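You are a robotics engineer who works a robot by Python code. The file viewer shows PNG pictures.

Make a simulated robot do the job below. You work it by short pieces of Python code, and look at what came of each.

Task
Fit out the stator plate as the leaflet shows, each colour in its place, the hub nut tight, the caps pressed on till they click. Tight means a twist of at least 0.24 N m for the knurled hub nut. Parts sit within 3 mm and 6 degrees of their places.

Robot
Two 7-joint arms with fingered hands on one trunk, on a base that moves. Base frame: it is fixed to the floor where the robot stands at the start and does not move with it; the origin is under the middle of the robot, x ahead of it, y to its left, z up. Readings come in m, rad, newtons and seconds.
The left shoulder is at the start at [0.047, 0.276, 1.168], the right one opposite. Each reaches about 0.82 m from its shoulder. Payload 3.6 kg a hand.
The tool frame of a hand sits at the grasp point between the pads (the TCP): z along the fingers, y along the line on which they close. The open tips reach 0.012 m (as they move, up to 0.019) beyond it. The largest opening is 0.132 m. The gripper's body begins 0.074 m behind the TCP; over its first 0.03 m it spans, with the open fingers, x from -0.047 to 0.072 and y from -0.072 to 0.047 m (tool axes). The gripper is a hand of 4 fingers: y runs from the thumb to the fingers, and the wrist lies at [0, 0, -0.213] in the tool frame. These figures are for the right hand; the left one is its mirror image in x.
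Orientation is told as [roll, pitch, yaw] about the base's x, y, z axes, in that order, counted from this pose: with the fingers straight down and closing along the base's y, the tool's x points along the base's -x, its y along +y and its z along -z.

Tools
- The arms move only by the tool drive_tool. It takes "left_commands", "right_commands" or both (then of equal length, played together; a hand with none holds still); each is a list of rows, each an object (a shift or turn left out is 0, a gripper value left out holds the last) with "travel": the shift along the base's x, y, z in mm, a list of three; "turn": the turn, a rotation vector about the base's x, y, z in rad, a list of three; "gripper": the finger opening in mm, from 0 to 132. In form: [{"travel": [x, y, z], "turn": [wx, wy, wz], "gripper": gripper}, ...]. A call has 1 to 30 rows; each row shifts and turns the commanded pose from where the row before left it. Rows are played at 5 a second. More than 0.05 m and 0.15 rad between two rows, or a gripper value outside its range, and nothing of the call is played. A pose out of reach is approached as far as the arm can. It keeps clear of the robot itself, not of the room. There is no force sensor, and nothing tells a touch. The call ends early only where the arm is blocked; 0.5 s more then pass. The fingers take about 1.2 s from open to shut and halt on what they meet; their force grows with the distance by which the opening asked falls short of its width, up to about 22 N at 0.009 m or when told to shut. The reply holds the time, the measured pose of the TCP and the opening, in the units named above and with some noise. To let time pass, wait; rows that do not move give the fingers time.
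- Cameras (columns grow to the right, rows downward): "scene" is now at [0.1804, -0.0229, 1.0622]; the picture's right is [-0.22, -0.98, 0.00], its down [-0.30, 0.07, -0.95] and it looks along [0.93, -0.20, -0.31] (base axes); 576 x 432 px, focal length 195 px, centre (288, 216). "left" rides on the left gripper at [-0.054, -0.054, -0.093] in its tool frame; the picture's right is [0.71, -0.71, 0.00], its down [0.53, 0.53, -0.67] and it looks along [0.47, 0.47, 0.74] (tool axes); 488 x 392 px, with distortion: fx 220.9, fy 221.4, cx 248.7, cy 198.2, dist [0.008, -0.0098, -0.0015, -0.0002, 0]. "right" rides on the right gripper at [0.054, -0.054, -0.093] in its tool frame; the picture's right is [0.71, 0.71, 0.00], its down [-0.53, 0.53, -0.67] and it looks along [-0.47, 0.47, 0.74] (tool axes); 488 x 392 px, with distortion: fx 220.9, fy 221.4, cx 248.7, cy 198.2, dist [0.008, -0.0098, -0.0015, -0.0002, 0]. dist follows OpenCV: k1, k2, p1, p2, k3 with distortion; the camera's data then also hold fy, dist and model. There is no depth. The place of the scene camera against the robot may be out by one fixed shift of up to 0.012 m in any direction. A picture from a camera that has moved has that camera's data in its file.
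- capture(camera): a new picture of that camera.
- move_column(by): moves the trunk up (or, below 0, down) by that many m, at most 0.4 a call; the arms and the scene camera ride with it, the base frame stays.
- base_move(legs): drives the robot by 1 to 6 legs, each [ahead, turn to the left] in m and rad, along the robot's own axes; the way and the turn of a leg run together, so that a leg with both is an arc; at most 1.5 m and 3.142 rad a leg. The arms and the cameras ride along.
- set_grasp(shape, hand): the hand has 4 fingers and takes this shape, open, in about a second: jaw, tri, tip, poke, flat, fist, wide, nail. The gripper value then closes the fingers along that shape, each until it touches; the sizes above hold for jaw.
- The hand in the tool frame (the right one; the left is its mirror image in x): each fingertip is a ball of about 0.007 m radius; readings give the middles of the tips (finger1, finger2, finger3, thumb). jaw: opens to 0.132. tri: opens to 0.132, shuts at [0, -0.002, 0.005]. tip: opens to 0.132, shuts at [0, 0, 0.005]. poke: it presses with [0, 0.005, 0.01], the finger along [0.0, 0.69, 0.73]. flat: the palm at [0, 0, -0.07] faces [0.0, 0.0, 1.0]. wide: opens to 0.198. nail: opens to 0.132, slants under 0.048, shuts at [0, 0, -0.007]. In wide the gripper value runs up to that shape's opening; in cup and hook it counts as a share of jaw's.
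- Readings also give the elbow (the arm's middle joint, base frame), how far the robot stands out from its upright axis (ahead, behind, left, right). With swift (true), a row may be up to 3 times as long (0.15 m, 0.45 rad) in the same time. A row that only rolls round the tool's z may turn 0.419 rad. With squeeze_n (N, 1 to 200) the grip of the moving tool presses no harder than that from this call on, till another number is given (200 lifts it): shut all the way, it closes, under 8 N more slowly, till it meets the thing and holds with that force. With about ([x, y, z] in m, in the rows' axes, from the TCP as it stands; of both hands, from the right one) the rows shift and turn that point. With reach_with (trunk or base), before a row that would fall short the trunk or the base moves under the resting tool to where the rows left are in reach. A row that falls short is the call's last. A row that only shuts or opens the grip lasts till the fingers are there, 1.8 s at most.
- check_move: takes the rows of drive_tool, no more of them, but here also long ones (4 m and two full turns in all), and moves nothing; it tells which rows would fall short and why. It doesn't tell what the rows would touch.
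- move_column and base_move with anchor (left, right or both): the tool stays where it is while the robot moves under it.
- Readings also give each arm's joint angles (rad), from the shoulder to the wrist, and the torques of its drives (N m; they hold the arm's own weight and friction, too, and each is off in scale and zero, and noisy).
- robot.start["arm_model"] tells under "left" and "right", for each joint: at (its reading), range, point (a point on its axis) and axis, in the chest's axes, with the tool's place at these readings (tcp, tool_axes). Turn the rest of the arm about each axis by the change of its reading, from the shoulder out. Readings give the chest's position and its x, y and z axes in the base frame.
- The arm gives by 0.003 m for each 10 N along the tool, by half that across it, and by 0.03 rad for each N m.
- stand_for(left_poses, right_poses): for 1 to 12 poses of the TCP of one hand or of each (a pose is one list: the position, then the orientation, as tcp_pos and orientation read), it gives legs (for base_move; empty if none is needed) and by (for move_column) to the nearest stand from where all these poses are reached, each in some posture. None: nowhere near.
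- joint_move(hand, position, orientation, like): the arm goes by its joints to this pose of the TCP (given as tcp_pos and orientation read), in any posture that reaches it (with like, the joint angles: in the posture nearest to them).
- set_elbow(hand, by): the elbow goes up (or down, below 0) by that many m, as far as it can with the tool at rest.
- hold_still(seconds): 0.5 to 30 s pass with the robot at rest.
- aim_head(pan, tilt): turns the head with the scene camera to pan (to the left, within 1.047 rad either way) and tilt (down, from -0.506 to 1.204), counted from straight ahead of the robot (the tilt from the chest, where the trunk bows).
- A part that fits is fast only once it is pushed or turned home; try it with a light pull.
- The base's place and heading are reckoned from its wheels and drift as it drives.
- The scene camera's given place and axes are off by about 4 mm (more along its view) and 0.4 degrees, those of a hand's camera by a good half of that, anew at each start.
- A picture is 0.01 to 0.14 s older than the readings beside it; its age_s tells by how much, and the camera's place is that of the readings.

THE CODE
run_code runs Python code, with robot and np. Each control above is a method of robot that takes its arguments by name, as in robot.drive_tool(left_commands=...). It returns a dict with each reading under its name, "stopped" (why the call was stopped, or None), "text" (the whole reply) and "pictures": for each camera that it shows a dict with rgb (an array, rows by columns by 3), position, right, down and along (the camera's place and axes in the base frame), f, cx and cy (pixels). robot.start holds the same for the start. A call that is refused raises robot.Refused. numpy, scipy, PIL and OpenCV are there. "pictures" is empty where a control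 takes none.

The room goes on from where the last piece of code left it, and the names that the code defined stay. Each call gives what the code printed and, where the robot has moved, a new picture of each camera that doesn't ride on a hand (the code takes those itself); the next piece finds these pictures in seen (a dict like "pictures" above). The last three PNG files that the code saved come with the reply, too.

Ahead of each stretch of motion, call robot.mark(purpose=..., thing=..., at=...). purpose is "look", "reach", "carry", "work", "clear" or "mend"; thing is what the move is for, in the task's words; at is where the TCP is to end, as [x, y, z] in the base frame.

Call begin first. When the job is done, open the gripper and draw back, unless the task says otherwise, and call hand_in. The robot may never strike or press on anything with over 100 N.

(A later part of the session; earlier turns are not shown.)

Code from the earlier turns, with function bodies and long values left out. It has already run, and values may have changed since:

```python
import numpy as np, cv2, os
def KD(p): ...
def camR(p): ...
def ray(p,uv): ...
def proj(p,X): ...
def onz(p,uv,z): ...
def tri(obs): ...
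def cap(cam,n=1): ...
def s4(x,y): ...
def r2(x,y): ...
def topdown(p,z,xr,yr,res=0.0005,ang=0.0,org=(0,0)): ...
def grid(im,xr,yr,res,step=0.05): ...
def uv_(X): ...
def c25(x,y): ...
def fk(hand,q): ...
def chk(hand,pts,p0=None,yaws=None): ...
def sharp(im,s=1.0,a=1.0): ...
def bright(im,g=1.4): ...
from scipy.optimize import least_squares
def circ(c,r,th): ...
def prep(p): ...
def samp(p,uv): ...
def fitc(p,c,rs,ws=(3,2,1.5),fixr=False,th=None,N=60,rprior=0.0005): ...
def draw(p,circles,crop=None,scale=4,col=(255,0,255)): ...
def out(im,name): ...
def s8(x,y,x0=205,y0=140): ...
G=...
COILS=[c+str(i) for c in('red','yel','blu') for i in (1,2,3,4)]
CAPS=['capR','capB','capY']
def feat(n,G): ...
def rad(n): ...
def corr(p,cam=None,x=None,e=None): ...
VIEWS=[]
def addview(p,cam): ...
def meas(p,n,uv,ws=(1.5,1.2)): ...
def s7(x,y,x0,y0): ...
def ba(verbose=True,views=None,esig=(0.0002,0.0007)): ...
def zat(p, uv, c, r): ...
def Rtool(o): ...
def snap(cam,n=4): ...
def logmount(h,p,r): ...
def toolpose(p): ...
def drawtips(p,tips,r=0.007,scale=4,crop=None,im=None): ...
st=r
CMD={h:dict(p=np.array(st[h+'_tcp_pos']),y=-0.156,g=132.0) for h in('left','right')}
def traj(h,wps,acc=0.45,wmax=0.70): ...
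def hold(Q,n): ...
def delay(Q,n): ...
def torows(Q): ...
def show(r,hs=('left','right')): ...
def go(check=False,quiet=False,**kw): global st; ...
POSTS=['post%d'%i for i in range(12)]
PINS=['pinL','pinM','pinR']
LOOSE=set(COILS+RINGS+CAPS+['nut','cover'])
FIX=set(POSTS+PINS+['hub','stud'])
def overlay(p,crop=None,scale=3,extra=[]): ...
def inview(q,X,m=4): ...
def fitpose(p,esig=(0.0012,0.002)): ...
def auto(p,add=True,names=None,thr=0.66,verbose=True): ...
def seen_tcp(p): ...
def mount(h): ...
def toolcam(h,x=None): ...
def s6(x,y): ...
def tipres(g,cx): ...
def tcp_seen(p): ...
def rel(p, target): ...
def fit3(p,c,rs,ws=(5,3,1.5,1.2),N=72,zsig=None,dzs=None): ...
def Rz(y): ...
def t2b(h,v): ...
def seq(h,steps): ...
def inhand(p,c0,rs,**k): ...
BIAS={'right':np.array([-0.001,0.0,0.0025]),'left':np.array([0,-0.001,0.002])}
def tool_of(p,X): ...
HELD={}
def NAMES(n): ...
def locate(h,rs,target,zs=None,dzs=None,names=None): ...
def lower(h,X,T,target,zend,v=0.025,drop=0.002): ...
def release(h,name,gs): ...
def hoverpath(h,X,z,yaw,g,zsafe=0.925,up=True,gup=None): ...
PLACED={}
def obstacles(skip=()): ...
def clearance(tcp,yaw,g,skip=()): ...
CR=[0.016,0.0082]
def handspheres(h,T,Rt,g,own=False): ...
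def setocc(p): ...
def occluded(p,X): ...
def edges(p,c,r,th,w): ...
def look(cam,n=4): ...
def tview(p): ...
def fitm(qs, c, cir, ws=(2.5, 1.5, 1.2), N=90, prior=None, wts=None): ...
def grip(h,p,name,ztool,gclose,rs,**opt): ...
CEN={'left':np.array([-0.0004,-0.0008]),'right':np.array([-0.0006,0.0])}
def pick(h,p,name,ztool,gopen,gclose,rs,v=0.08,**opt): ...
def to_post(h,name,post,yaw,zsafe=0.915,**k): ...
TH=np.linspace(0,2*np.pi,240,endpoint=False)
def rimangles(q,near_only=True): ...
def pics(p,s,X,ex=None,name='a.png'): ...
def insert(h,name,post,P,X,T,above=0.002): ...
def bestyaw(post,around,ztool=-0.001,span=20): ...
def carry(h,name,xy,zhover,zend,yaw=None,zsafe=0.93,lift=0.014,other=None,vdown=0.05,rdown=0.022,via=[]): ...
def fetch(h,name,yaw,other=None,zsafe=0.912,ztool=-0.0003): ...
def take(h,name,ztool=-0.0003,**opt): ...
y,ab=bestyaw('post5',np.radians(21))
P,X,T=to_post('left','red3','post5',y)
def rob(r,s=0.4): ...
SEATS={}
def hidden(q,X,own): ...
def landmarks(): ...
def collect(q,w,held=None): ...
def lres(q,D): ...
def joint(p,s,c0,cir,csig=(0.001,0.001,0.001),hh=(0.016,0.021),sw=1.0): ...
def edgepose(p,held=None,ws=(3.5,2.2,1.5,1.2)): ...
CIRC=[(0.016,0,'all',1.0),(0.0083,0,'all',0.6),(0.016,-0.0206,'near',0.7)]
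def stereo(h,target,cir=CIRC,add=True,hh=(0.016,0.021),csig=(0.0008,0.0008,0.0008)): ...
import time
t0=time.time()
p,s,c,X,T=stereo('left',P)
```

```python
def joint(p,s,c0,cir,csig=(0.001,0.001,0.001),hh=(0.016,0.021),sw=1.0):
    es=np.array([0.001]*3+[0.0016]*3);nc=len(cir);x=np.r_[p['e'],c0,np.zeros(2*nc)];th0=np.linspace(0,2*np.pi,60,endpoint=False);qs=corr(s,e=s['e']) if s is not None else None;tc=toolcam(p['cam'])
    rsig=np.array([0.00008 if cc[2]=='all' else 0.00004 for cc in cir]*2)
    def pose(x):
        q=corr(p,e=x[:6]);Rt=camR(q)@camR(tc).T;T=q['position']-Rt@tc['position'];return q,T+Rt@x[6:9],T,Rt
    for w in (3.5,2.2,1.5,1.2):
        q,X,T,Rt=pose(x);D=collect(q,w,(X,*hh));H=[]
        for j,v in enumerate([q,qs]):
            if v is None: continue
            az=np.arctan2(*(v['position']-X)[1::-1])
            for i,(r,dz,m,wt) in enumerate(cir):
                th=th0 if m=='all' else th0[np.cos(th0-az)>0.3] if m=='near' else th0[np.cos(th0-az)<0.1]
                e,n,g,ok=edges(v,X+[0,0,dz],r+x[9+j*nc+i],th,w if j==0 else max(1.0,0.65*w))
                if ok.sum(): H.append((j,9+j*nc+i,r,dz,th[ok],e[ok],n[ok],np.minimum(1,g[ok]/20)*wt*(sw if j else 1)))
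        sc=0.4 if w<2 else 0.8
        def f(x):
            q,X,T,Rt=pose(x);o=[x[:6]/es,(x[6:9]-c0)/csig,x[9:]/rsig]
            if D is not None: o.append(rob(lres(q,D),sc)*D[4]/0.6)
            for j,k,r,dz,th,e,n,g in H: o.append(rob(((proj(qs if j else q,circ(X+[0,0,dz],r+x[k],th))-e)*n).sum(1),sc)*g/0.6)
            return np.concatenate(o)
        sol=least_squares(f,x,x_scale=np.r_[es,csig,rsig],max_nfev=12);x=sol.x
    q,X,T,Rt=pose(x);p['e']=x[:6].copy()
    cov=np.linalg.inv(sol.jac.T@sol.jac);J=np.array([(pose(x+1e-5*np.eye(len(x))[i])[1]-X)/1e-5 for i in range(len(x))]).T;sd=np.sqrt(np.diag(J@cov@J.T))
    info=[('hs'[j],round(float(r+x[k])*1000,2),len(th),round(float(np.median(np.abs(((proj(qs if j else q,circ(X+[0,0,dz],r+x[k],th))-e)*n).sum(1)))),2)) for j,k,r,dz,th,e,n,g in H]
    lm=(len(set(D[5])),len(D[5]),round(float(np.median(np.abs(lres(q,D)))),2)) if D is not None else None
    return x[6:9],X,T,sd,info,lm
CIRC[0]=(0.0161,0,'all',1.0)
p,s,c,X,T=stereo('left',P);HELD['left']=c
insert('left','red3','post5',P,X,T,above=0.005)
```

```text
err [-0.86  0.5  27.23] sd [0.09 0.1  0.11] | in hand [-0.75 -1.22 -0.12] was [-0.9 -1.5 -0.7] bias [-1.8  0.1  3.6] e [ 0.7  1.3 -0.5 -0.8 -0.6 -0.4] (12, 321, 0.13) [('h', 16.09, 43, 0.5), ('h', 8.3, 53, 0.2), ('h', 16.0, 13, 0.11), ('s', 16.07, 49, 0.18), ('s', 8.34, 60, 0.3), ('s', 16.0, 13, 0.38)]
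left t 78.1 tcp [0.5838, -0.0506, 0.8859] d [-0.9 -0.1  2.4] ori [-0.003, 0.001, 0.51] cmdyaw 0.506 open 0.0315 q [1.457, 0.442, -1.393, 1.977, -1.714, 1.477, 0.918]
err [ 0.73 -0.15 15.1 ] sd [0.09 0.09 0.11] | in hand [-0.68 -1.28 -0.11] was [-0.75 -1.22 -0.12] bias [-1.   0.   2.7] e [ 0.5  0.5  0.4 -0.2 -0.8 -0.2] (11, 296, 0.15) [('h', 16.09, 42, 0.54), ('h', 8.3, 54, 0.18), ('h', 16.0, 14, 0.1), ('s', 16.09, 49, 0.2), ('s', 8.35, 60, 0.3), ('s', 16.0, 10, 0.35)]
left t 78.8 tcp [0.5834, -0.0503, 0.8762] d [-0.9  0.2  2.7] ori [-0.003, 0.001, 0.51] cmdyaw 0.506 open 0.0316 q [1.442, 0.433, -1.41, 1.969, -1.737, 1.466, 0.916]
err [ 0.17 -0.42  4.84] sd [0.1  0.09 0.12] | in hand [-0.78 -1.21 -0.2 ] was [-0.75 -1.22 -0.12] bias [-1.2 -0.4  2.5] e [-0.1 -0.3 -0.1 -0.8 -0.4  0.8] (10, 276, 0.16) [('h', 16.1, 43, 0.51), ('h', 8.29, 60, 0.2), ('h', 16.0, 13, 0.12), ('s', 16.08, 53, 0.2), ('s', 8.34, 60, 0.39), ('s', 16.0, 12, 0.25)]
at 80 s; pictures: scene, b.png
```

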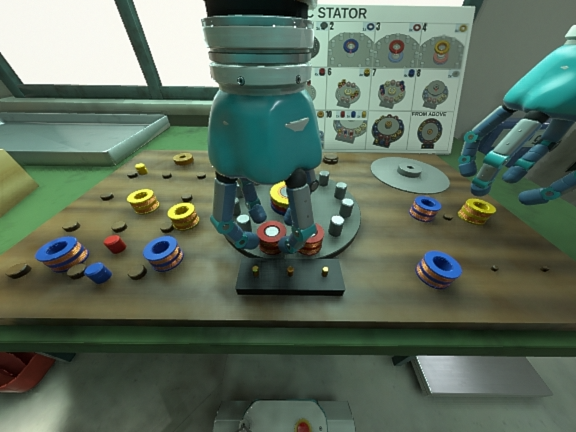

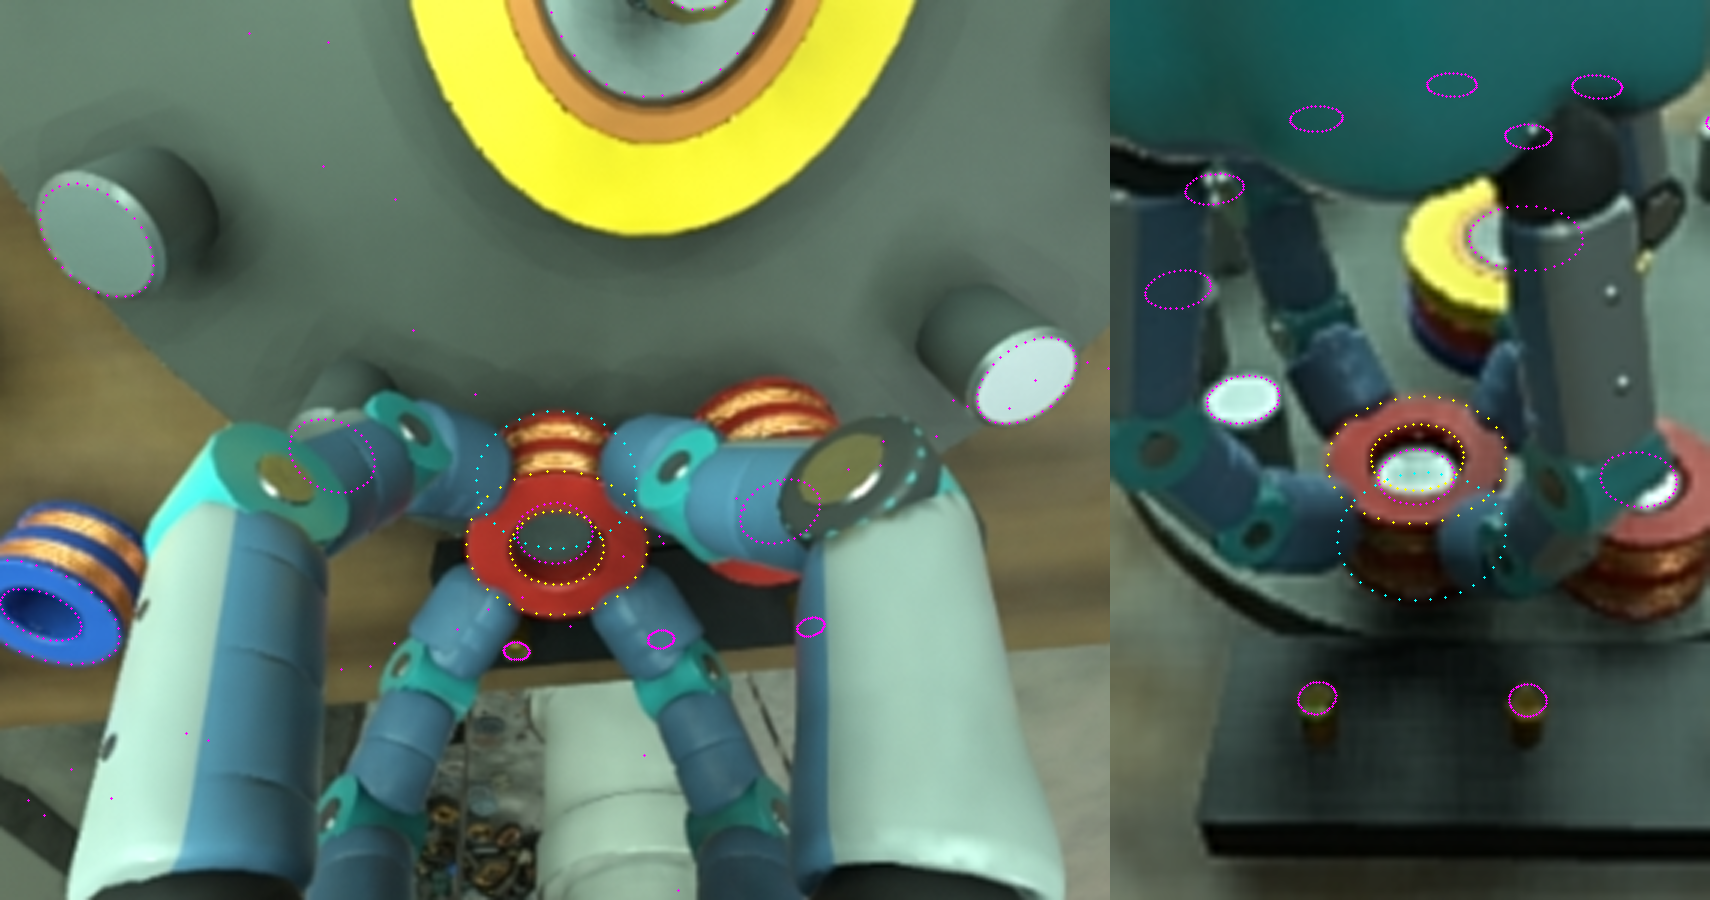

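```python
BIAS['left']=np.array([-0.0009,-0.0003,0.0025]);BIAS['right']=np.array([-0.0014,0.0003,0.0024])
def lower(h,X,T,target,zend,v=0.025,drop=0.002):
    p0=CMD[h]['p'].copy();shift=0.6*(BIAS[h]-(T-p0));d=target-X-shift
    go(**{h:[dict(p=p0+[d[0],d[1],-drop],v=0.02,r=0.001),dict(p=p0+[d[0],d[1],zend-T[2]-shift[2]],v=v)]})
def seepart(p,name,rs):
    edgepose(p);q=corr(p,e=p['e']);X=feat(name,G);W,r_,sc=fitc(q,X,rs,ws=(3,1.5,1.2),rprior=0.0003);return W,tool_of(p,W),sc
def grip(h,p,name,ztool,gclose,rs,**opt):
    W,c,sc=seepart(p,name,rs);c2=inhand(p,c,rs,ws=(1.5,1.2))[0]
    print(name,'before closing: moved',np.round((W-feat(name,G))*1000,1),'fit',np.round(c*1000,1),'free',np.round(c2*1000,1),'score %.2f'%sc)
    assert sc>0.4 and np.linalg.norm(W-feat(name,G))<0.004
    c=0.7*c+0.3*c2
    d=np.array([c[0]-CEN[h][0],c[1]-CEN[h][1],c[2]-ztool])
    if np.linalg.norm(d[:2])<0.0009: d[:2]=0
    if abs(d[2])<0.0008: d[2]=0
    steps=[dict(g=g) for g in gclose]
    if np.abs(d).max()>0.002: steps=[dict(d=t2b(h,d),g=CMD[h]['g']-3.1),dict()]+steps
    else: steps[0]['d']=t2b(h,d)
    go(**{h:seq(h,steps)},**opt)
    p2=look(h);c,rr,sc=fitc(tview(p2),[CEN[h][0],CEN[h][1],c[2]-d[2]],rs,ws=(4,2.5,1.5,1.2),rprior=0.0003);print('in hand',np.round(c*1000,2),rr*1000,'score %.2f'%sc,st[h+'_fingertips'])
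    LOOSE.discard(name);HELD[h]=c;return p2,c
def pick(h,p,name,ztool,gopen,gclose,rs,v=0.08,**opt):
    W,c,sc=seepart(p,name,rs);T=tcp_seen(p)[0];b=T-CMD[h]['p']
    print(name,'hover: moved',np.round((W-feat(name,G))*1000,1),'fit',np.round(c*1000,1),'score %.2f'%sc,'bias',np.round(b*1000,1))
    assert sc>0.4 and np.linalg.norm(W-feat(name,G))<0.004
    tg=W+[0,0,ztool]-t2b(h,[*CEN[h],0]);pc=tg-(0.4*b+0.6*BIAS[h])
    robot.mark(purpose='reach',thing=NAMES(name),at=[float(x) for x in tg])
    go(**{h:[dict(p=pc+[0,0,0.5*(CMD[h]['p'][2]-pc[2])],v=v,r=0.01),dict(p=pc,g=gopen,v=v)]},**opt)
    return grip(h,look(h),name,ztool,gclose,rs)
def take(h,name,ztool=-0.0003,**opt):
    p2,c=pick(h,look(h),name,ztool,44,[35,27],CR,**opt)
    out(draw(tview(p2),[(c,0.016),(c+[0,0,0.0207],0.016,(255,255,0)),(c,0.0082)],(160,110,330,250),4),'c.png')
    assert 0.0295<st[h+'_opening']<0.035 and np.linalg.norm(c[:2]-CEN[h])<0.0025,'grip'
def to_post(h,name,post,yaw,zsafe=0.915,**k):
    P=feat(post,G);zp=G['zpost']
    carry(h,name,P,zp+0.021+0.0045+HELD[h][2],zp+0.003,yaw=yaw,zsafe=zsafe,rdown=0.016,**k)
    p,s,c,X,T=stereo(h,P);pics(p,s,X);HELD[h]=c;return P,X,T
y,ab=bestyaw('post7',np.radians(78))
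fetch('left','yel3',np.radians(42))
P,X,T=to_post('left','yel3','post7',y,zsafe=0.928)
```

```text
post7 yaw 72.0 deg above 0.005 clear 0.9
yel3 pick clearance 14.0
left t 81.7 tcp [0.6454, 0.0596, 0.8905] d [-2.5 -1.   3. ] ori [-0.001, 0.0, 0.729] cmdyaw 0.733 open 0.0493 q [1.353, 0.827, -1.351, 2.105, -1.702, 1.457, 0.866]
yel3 hover: moved [0.2 0.2 0. ] fit [-0.4 -0.3 27.9] score 0.73 bias [-1.2 -0.2  2.4]
left t 82.6 tcp [0.6459, 0.0601, 0.8619] d [-1.5 -0.9  2.6] ori [0.001, 0.0, 0.729] cmdyaw 0.733 open 0.0427 q [1.306, 0.803, -1.389, 2.082, -1.772, 1.428, 0.864]
yel3 before closing: moved [0.6 0.2 0. ] fit [-1.5 -0.8 -0.5] free [-2.3 -1.6 -2. ] score 0.69
left t 83.9 tcp [0.6472, 0.0609, 0.8603] d [-1.4 -0.9  1. ] ori [-0.001, 0.0, 0.729] cmdyaw 0.733 open 0.0296 q [1.304, 0.806, -1.389, 2.08, -1.773, 1.426, 0.86]
in hand [-0.64 -0.98 -0.97] [16.0162  8.2036] score 0.53 [[-0.0208, -0.0003, 0.0053], [-0.0001, 0.0205, 0.0041], [0.0196, -0.0003, 0.0035], [-0.0011, -0.0205, 0.0048]]
left t 86.7 tcp [0.5927, -0.1308, 0.8968] d [ 0.7 -2.1  3.5] ori [0.004, 0.002, 1.25] cmdyaw 1.257 open 0.0297 q [1.524, 0.213, -1.367, 1.66, -1.674, 1.489, 1.574]
err [-0.63 -2.22 25.05] sd [0.13 0.12 0.17] | in hand [-0.26 -0.71 -0.43] was [-0.64 -0.98 -0.97] bias [-1.2 -2.2  2.6] e [-0.3  0.7  1.1  1.1 -1.4  0.1] (11, 373, 0.19) [('h', 16.04, 44, 0.26), ('h', 8.31, 60, 0.47), ('h', 16.01, 11, 0.38), ('s', 16.09, 19, 0.11), ('s', 8.31, 23, 0.21), ('s', 16.0, 8, 0.35)]
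at 87 s; pictures: scene, c.png, a.png
```

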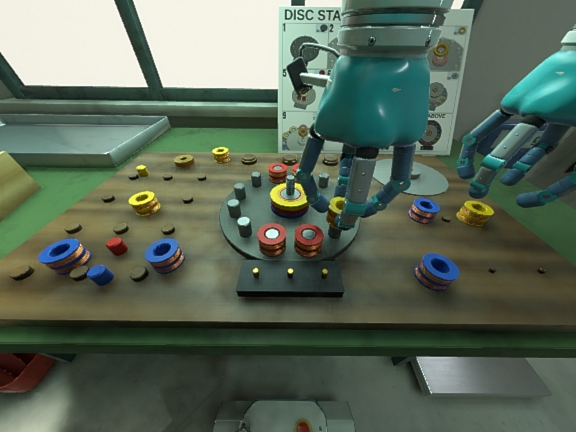

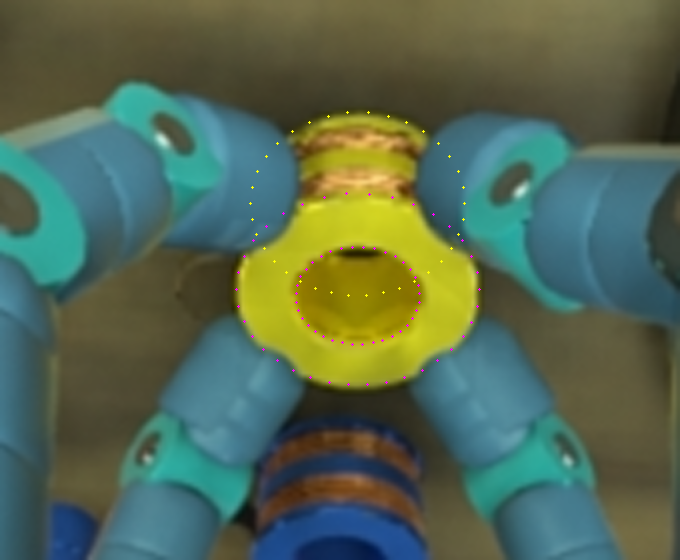

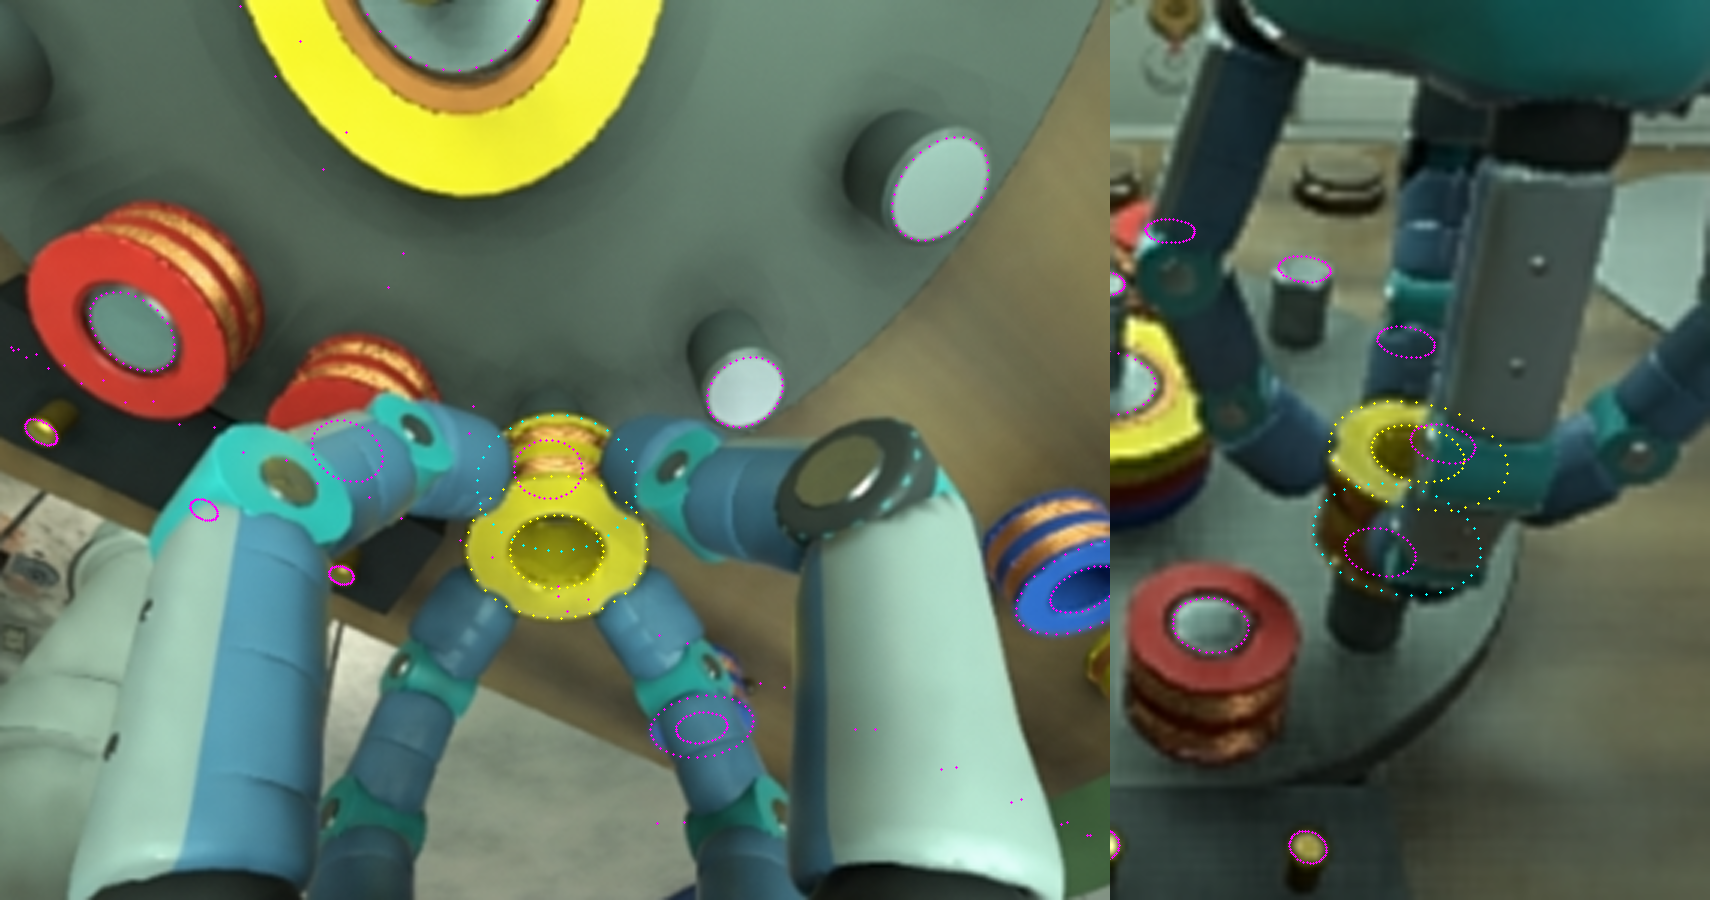

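```python
def lower(h,X,T,target,zend,v=0.025,drop=0.002,blend=0.6):
    p0=CMD[h]['p'].copy();shift=blend*(BIAS[h]-(T-p0));d=target-X-shift
    go(**{h:[dict(p=p0+[d[0],d[1],-drop],v=0.02,r=0.001),dict(p=p0+[d[0],d[1],zend-T[2]-shift[2]],v=v)]})
def insert(h,name,post,P,X,T,above=0.002):
    zp=G['zpost'];c0=HELD[h].copy();blend=0.6
    assert np.linalg.norm((X-P)[:2])<0.004 and X[2]-zp>0.0215
    if np.linalg.norm((BIAS[h]-(T-CMD[h]['p']))[:2])>0.0013 and X[2]-zp>0.0235:
        lower(h,X,T,P,T[2]-(X[2]-zp-0.0222),drop=0.001,blend=0.4)
        p,s,c,X,T=stereo(h,P);blend=0.25
    lower(h,X,T,P,T[2]-(X[2]-zp-0.016),drop=0.0006,blend=blend)
    p,s,c,X,T=stereo(h,P,add=False);pics(p,s,X,name='b.png')
    assert np.linalg.norm(c-c0)<0.0012 and X[2]-zp<0.0185 and np.linalg.norm((X-P)[:2])<0.0014,'check'
    d=P-X
    go(**{h:[dict(p=CMD[h]['p']+[0.7*d[0],0.7*d[1],-(X[2]-zp-above)],v=0.035)]})
    p,s,c,X,T=stereo(h,P,add=False);pics(p,s,X,name='b.png')
    assert np.linalg.norm(c-c0)<0.002 and X[2]-zp<above+0.0025,'check2'
    release(h,name,[33,38]);PLACED[post]=name
insert('left','yel3','post7',P,X,T,above=0.005)
```

```text
left t 87.3 tcp [0.5912, -0.1291, 0.8937] d [-1.3 -1.8  3.2] ori [0.004, 0.002, 1.25] cmdyaw 1.257 open 0.0297 q [1.52, 0.216, -1.37, 1.663, -1.677, 1.485, 1.573]
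err [-0.19 -1.09 22.37] sd [0.13 0.11 0.16] | in hand [-0.15 -0.66 -0.2 ] was [-0.26 -0.71 -0.43] bias [-1.2 -2.5  3. ] e [-1.1  0.4  0.3 -0.4 -1.   1. ] (11, 365, 0.2) [('h', 16.06, 43, 0.35), ('h', 8.31, 57, 0.38), ('h', 16.01, 11, 0.37), ('s', 16.09, 21, 0.12), ('s', 8.31, 20, 0.21), ('s', 16.0, 9, 0.21)]
left t 88.2 tcp [0.5915, -0.128, 0.8868] d [-1.2 -1.3  2.5] ori [0.004, 0.002, 1.25] cmdyaw 1.257 open 0.0291 q [1.508, 0.215, -1.381, 1.662, -1.689, 1.477, 1.573]
err [-0.05 -0.07 15.57] sd [0.13 0.11 0.17] | in hand [-0.24 -0.77 -0.26] was [-0.26 -0.71 -0.43] bias [-1.3 -2.   2.4] e [-0.2  0.5  0.2 -0.1 -1.2  0.7] (11, 358, 0.19) [('h', 16.06, 43, 0.33), ('h', 8.32, 60, 0.31), ('h', 16.01, 12, 0.29), ('s', 16.08, 20, 0.19), ('s', 8.31, 20, 0.17), ('s', 16.0, 9, 0.2)]
left t 89.1 tcp [0.5905, -0.127, 0.877] d [-2.2 -0.3  3.3] ori [0.004, 0.002, 1.25] cmdyaw 1.257 open 0.0292 q [1.494, 0.209, -1.398, 1.656, -1.707, 1.463, 1.571]
err [-0.28  0.33  5.57] sd [0.12 0.11 0.17] | in hand [-0.03 -0.65 -0.26] was [-0.26 -0.71 -0.43] bias [-1.4 -1.5  2.9] e [ 0.4 -0.  -0.8 -0.6 -1.5 -0.2] (12, 328, 0.19) [('h', 16.04, 42, 0.2), ('h', 8.3, 57, 0.45), ('h', 16.01, 11, 0.49), ('s', 16.08, 22, 0.19), ('s', 8.3, 21, 0.18), ('s', 16.0, 9, 0.59)]
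at 90 s; pictures: scene, b.png
```

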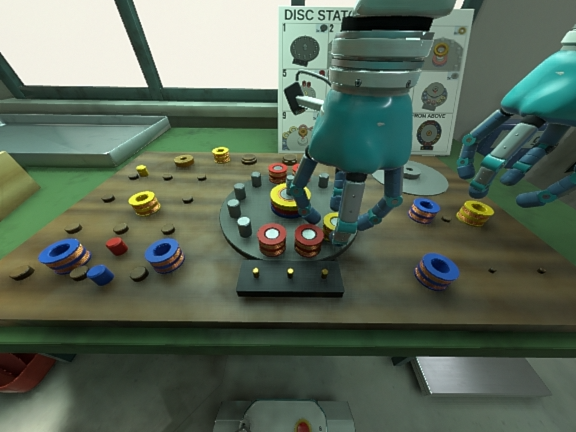

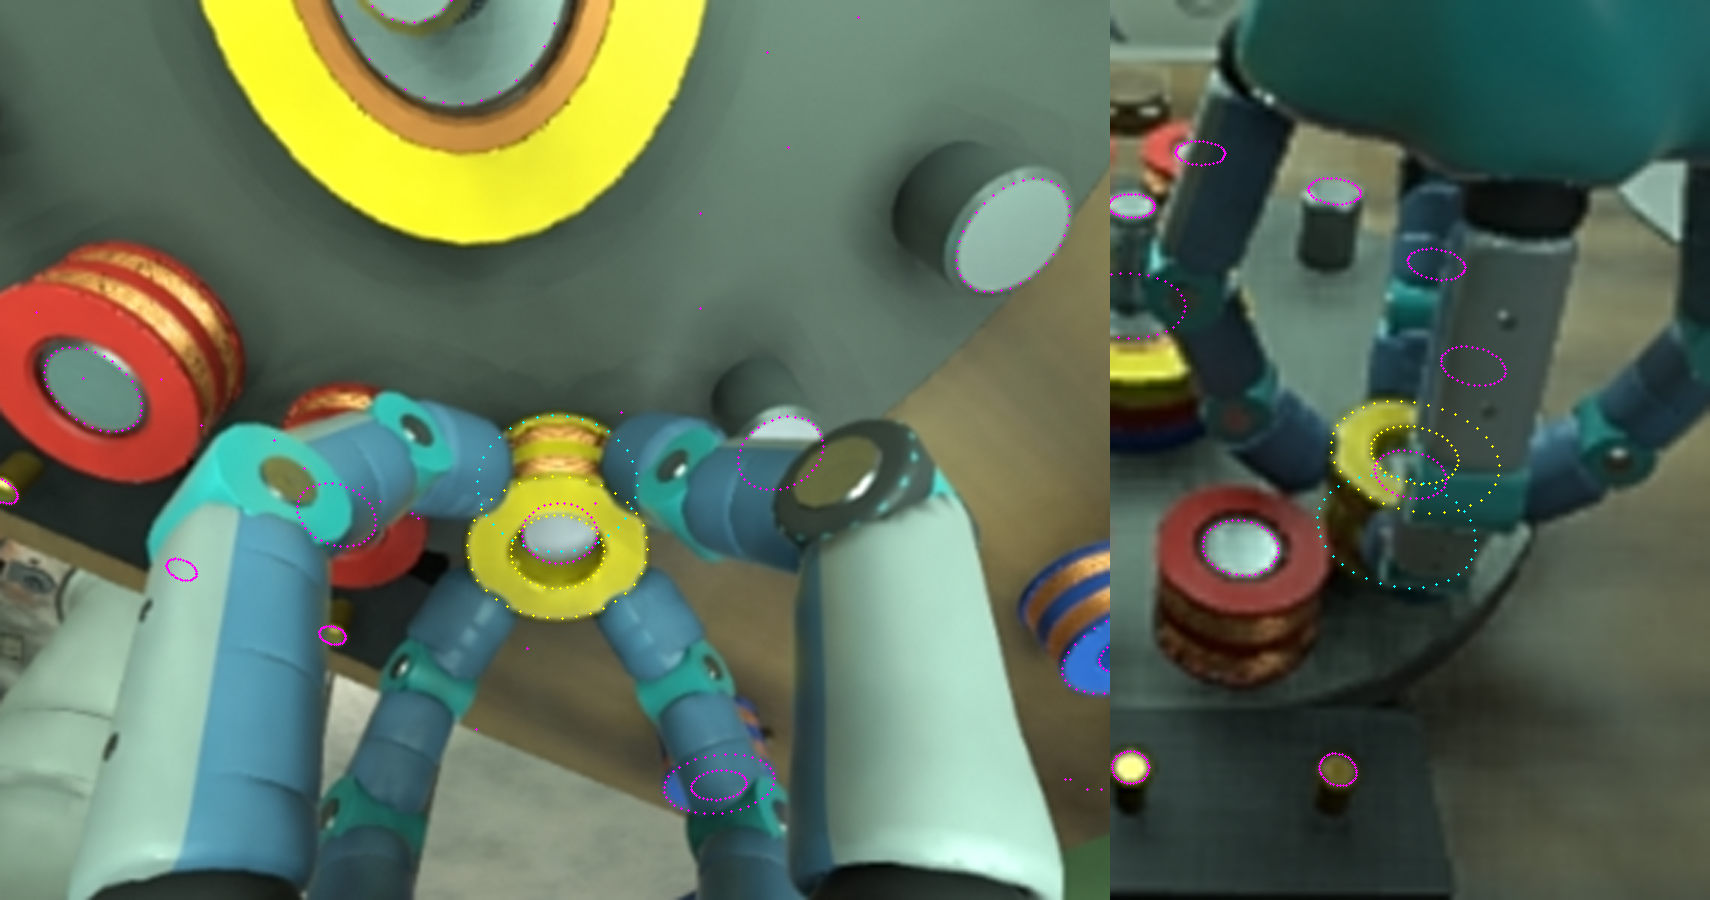

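```python
X1=feat('yel1',G);print(clearance(X1,np.radians(72),44,['yel1']))
WL=hold(traj('left',hoverpath('left',X1,X1[2]+0.028,np.radians(72),50,zsafe=0.927)),1)
take('right','yel4',ztool=0.0,left=WL)
y,ab=bestyaw('post8',np.radians(18))
P,X,T=to_post('right','yel4','post8',y)
```

```text
(np.float64(0.018968507185449818), 'nut')
yel4 hover: moved [0. 0. 0.] fit [ 2.9 -1.3 37.7] score 0.85 bias [0.9 2.  2.8]
left t 93.1 tcp [0.8411, 0.0324, 0.8904] d [-0.3  0.6  2.9] ori [0.005, 0.003, 1.255] cmdyaw 1.257 open 0.0508 q [1.424, 0.565, -1.321, 1.169, -1.611, 1.457, 0.723]
right t 93.1 tcp [0.6014, -0.3389, 0.8616] d [-0.1  0.4  2.1] ori [0.001, 0.0, 0.271] cmdyaw 0.270 open 0.0444 q [1.15, 1.178, -1.314, 2.126, 1.391, -1.358, -0.798]
yel4 before closing: moved [0. 0. 0.] fit [ 0.8 -0.   0.9] free [ 1.  -0.1  0.7] score 0.86
right t 94.6 tcp [0.6, -0.3382, 0.861] d [-0.1  1.6  2.3] ori [0.001, 0.0, 0.271] cmdyaw 0.270 open 0.032 q [1.147, 1.178, -1.316, 2.128, 1.386, -1.356, -0.796]
in hand [-1.53  0.77  0.  ] [16.3727  8.9266] score 0.76 [[0.0195, -0.0003, 0.0039], [-0.0003, 0.0205, 0.0038], [-0.0202, 0.0006, 0.0041], [-0.0001, -0.0205, 0.0046]]
post8 yaw 12.0 deg above 0.005 clear 0.9
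right t 97.6 tcp [0.6219, -0.1552, 0.8946] d [-1.7  0.3  0.2] ori [-0.002, -0.003, 0.208] cmdyaw 0.209 open 0.0319 q [1.388, 0.651, -1.326, 1.972, 1.442, -1.503, -0.346]
err [-0.22 -1.83 26.84] sd [0.15 0.11 0.13] | in hand [-0.52 -0.4  -1.86] was [-1.53  0.77  0.  ] bias [-0.9 -0.2  1.9] e [-0.5  1.1  0.5 -1.7  1.2  0.3] (12, 333, 0.2) [('h', 16.08, 59, 0.17), ('h', 8.34, 60, 0.6), ('h', 16.0, 12, 0.73), ('s', 16.11, 56, 0.11), ('s', 8.3, 60, 0.19), ('s', 16.0, 16, 0.5)]
at 98 s; pictures: scene, c.png, a.png
```

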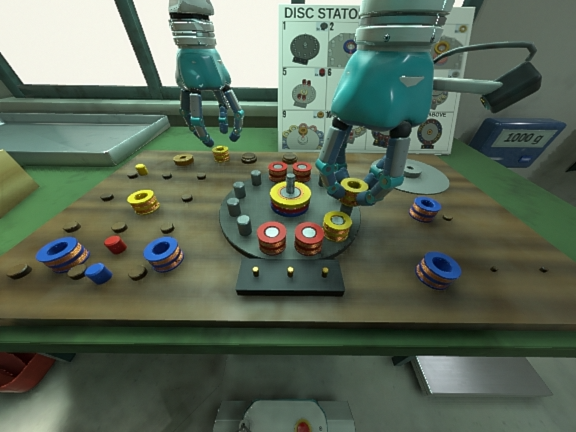

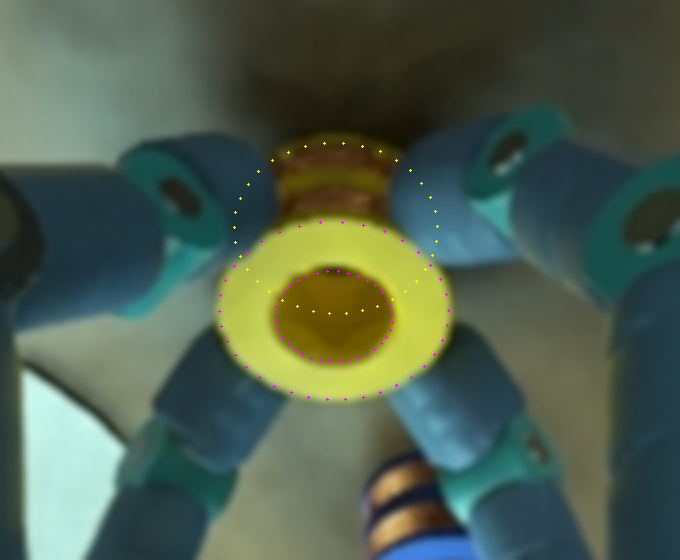

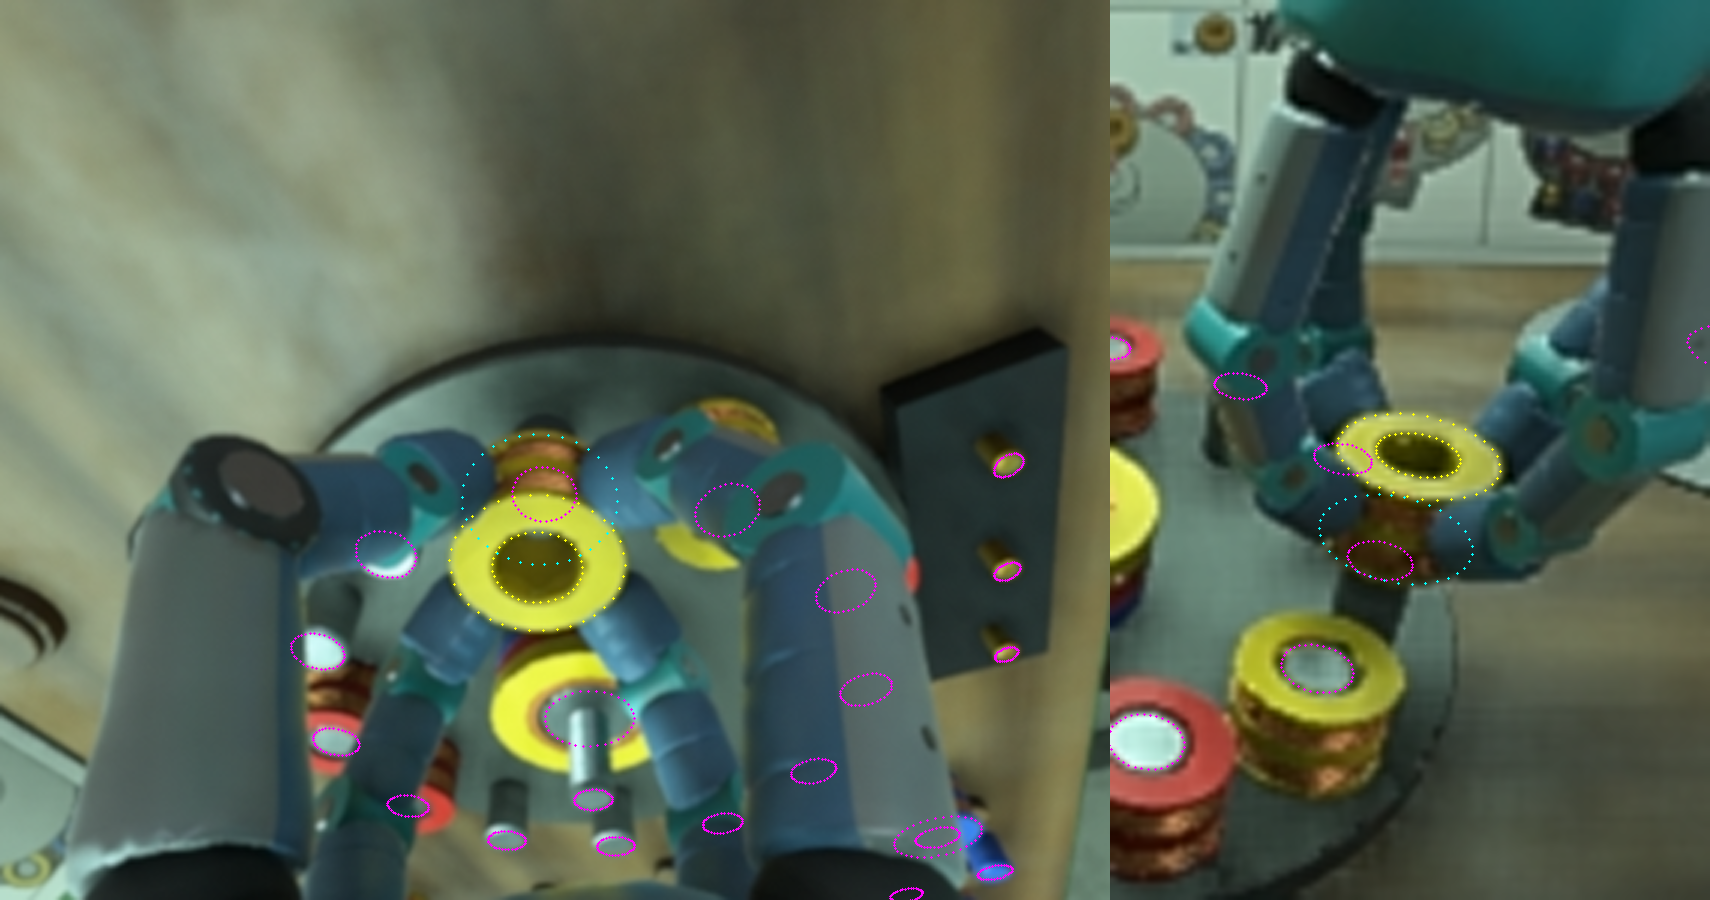

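```python
def zoom(h,X,ex,name='b.png',p=None,s=None):
    p=p or look(h);s=s or look('scene',8)
    if not s.get('obs'): auto(s,add=False,verbose=False)
    if not p['e'].any(): edgepose(p,(X,0.016,0.021))
    q=corr(p,e=p['e']);u=proj(q,X).astype(int);a=draw(q,ex,(u[0]-45,u[1]-62,u[0]+45,u[1]+33),9)
    q=corr(s,e=s['e']);u=proj(q,X).astype(int);b=draw(q,ex,(u[0]-25,u[1]-17,u[0]+25,u[1]+40),15);out(np.hstack([a,b]),name)
zoom('right',X,[(X,0.016,(255,0,255)),(X,0.0083,(255,0,255)),(X-[0,0,0.0206],0.016,(0,255,255)),(P-[0,0,0.0212],0.0076,(255,0,0))])
```

```text
at 98 s; pictures: b.png
```

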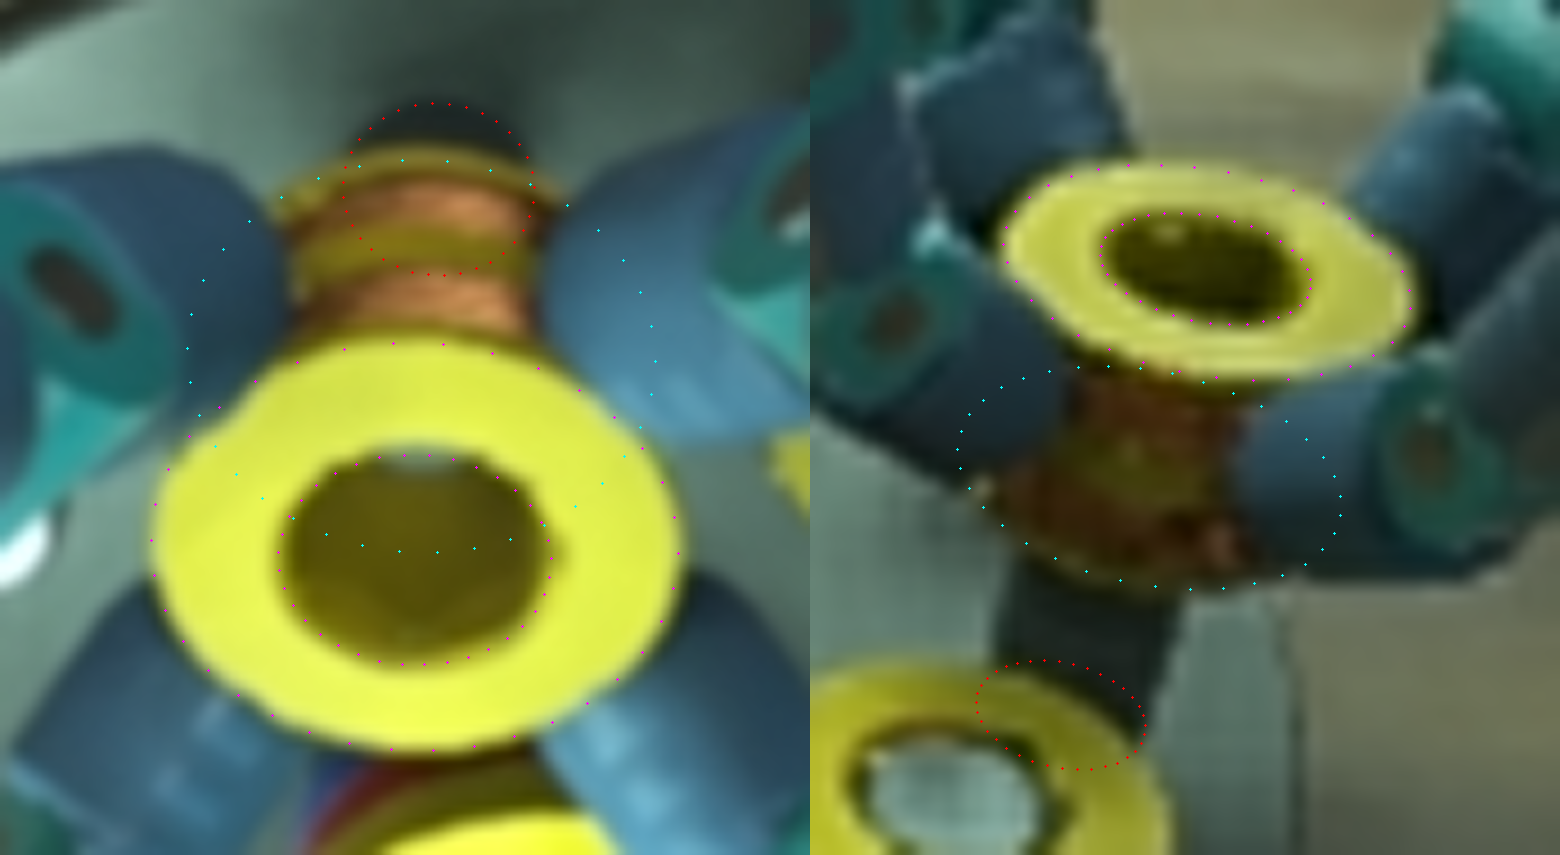

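```python
insert('right','yel4','post8',P+[0.0001,0.0002,0],X,T,above=0.0058)
X1=feat('blu3',G)
WR=hold(traj('right',hoverpath('right',X1,X1[2]+0.028,np.radians(42),50,zsafe=0.912)),1)
take('left','yel1',right=WR)
y,ab=bestyaw('post1',np.radians(78))
P,X,T=to_post('left','yel1','post1',y)
```

```text
right t 98.7 tcp [0.6233, -0.154, 0.8852] d [-1.  -0.2  2. ] ori [-0.002, -0.002, 0.208] cmdyaw 0.209 open 0.0312 q [1.372, 0.639, -1.342, 1.96, 1.417, -1.491, -0.347]
err [ 0.02 -0.59 15.96] sd [0.13 0.11 0.13] | in hand [-0.16 -0.61 -2.17] was [-0.52 -0.4  -1.86] bias [-0.9 -0.2  1.8] e [ 0.6  1.   0.5 -1.2  0.7 -0.2] (14, 333, 0.17) [('h', 16.03, 59, 0.12), ('h', 8.36, 56, 0.58), ('h', 16.0, 12, 1.12), ('s', 16.1, 58, 0.1), ('s', 8.31, 60, 0.11), ('s', 16.0, 14, 0.45)]
right t 99.5 tcp [0.6229, -0.1529, 0.8755] d [-1.4  0.5  2.4] ori [-0.002, -0.002, 0.208] cmdyaw 0.209 open 0.0312 q [1.356, 0.627, -1.356, 1.948, 1.396, -1.48, -0.349]
err [0.37 0.41 6.21] sd [0.13 0.11 0.14] | in hand [-0.18 -0.71 -2.14] was [-0.52 -0.4  -1.86] bias [-0.5  0.5  2.3] e [-0.5 -0.5 -0.2 -1.3 -0.4  0. ] (11, 262, 0.16) [('h', 16.01, 59, 0.11), ('h', 8.32, 53, 0.67), ('h', 16.0, 9, 1.02), ('s', 16.12, 60, 0.11), ('s', 8.3, 60, 0.18), ('s', 16.0, 12, 0.5)]
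yel1 hover: moved [0.1 0.2 0. ] fit [ 0.4  0.4 28.6] score 0.78 bias [-0.1  0.2  3.1]
left t 102.1 tcp [0.8387, 0.0307, 0.8609] d [-1.6 -0.9  1.9] ori [0.005, 0.003, 1.257] cmdyaw 1.257 open 0.0435 q [1.395, 0.548, -1.337, 1.161, -1.634, 1.422, 0.723]
right t 102.1 tcp [0.5238, -0.2178, 0.889] d [-2.3 -1.6  1.4] ori [0.0, 0.002, 0.731] cmdyaw 0.733 open 0.0493 q [1.323, 0.902, -1.374, 2.407, 1.384, -1.471, -0.684]
yel1 before closing: moved [0.2 0.1 0. ] fit [-0.5 -1.1 -0.9] free [-0.5 -1.1 -0.8] score 0.68
left t 103.2 tcp [0.8389, 0.0307, 0.8608] d [-1.4 -0.9  1.8] ori [0.005, 0.001, 1.257] cmdyaw 1.257 open 0.035 q [1.395, 0.548, -1.339, 1.161, -1.634, 1.422, 0.724]
in hand [-0.62 -0.78 -0.85] [16.0052  8.2863] score 0.57 [[-0.0201, 0.0003, 0.0025], [-0.0006, 0.0185, 0.0031], [0.0187, -0.0002, 0.0034], [0.0002, -0.0194, 0.0035]]
Traceback (most recent call last):
  File "code51", line 5, in <module>
    take('left','yel1',right=WR)
    ~~~~^^^^^^^^^^^^^^^^^^^^^^^^
  File "code47", line 33, in take
    assert 0.0295<st[h+'_opening']<0.035 and np.linalg.norm(c[:2]-CEN[h])<0.0025,'grip'
           ^^^^^^^^^^^^^^^^^^^^^^^^^^^^^^^^^^^^^^^^^^^^^^^^^^^^^^^^^^^^^^^^^^^^^
AssertionError: grip
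at 103 s; pictures: scene, b.png, c.png
```

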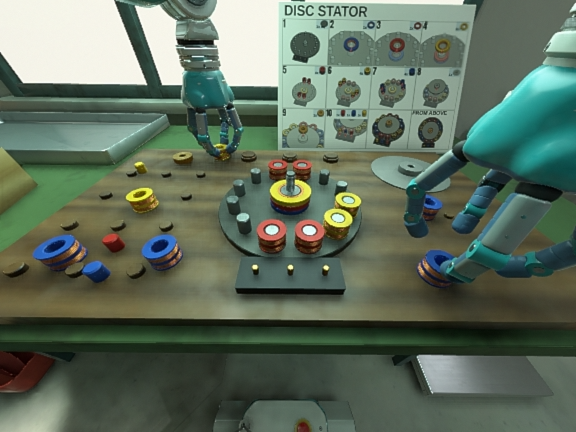

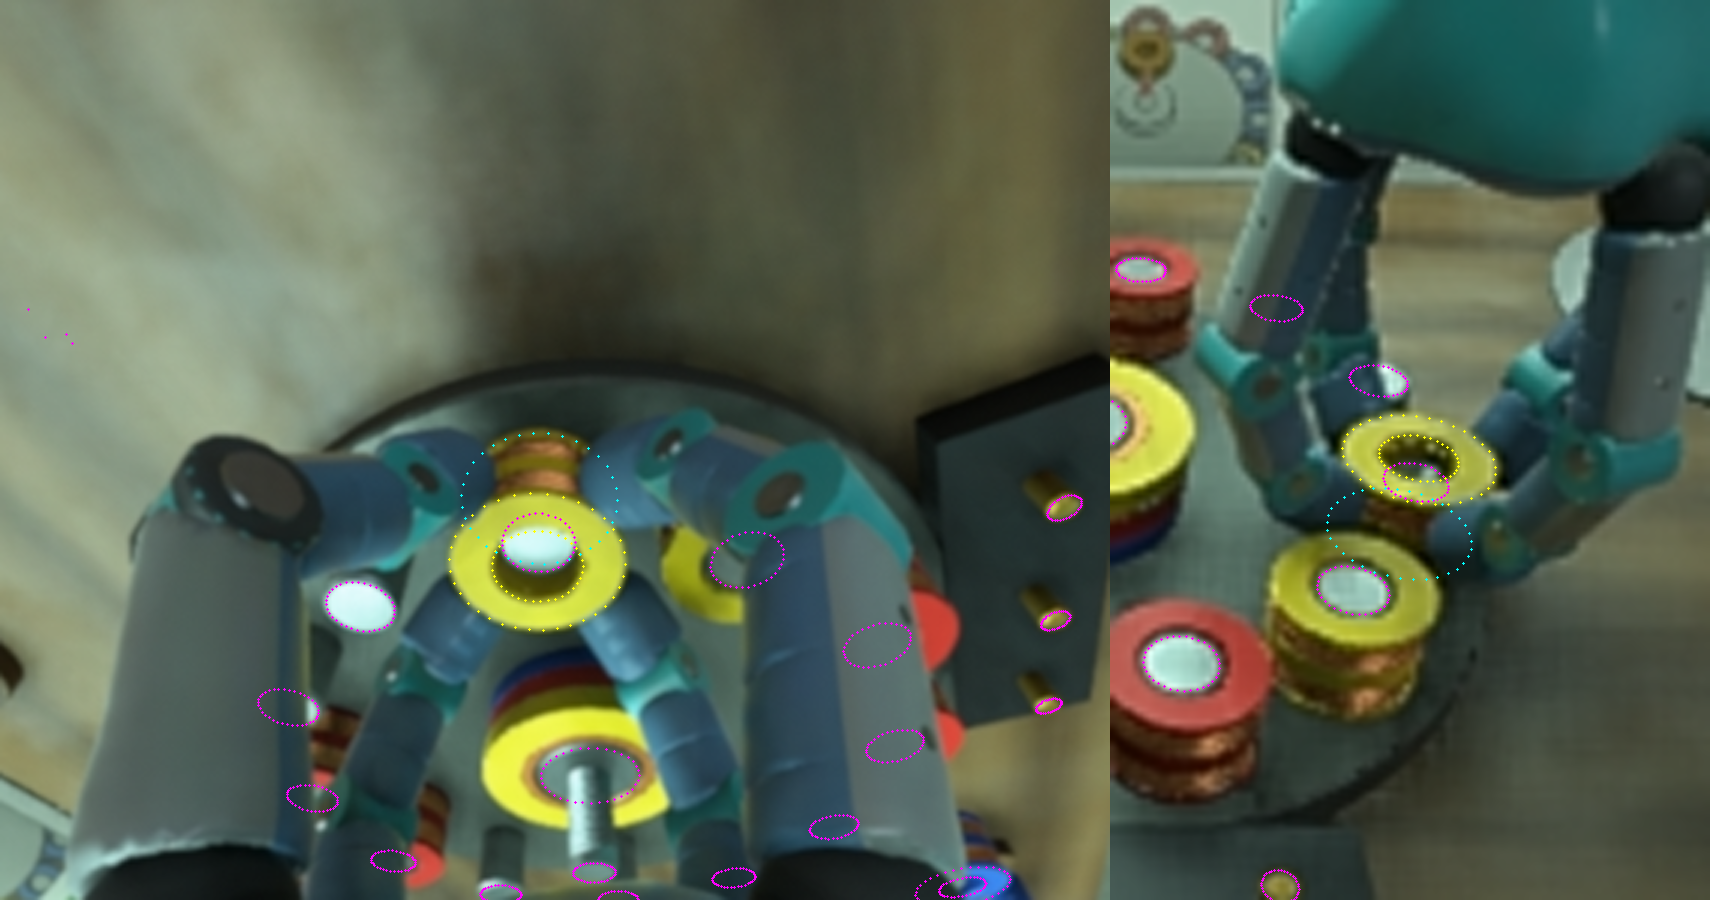

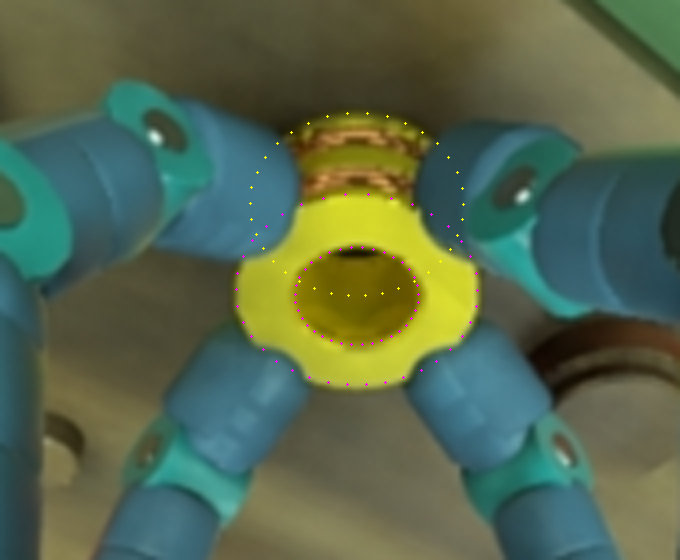

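```python
def take(h,name,ztool=-0.0003,**opt):
    p2,c=pick(h,look(h),name,ztool,44,[35,27],CR,**opt)
    out(draw(tview(p2),[(c,0.016),(c+[0,0,0.0207],0.016,(255,255,0)),(c,0.0082)],(160,110,330,250),4),'c.png')
    assert 0.029<st[h+'_opening']<0.0365 and np.linalg.norm(c[:2]-CEN[h])<0.0025,'grip'
y,ab=bestyaw('post1',np.radians(78))
P,X,T=to_post('left','yel1','post1',y)
```

```text
post1 yaw 72.0 deg above 0.005 clear 0.9
left t 105.3 tcp [0.718, -0.0396, 0.897] d [-0.5 -2.3  3.6] ori [0.005, 0.001, 1.257] cmdyaw 1.257 open 0.0345 q [1.461, 0.515, -1.333, 1.59, -1.639, 1.484, 1.201]
err [ 0.14 -1.82 26.64] sd [0.15 0.14 0.13] | in hand [-0.68 -0.96 -1.1 ] was [-0.62 -0.78 -0.85] bias [-1.  -2.1  3.4] e [-0.2 -0.7  0.5 -0.3  0.6  0.5] (12, 337, 0.2) [('h', 16.07, 45, 0.31), ('h', 8.3, 60, 0.29), ('h', 16.0, 14, 0.2), ('s', 16.1, 32, 0.2), ('s', 8.31, 59, 0.2), ('s', 16.0, 16, 0.45)]
at 105 s; pictures: scene, a.png
```

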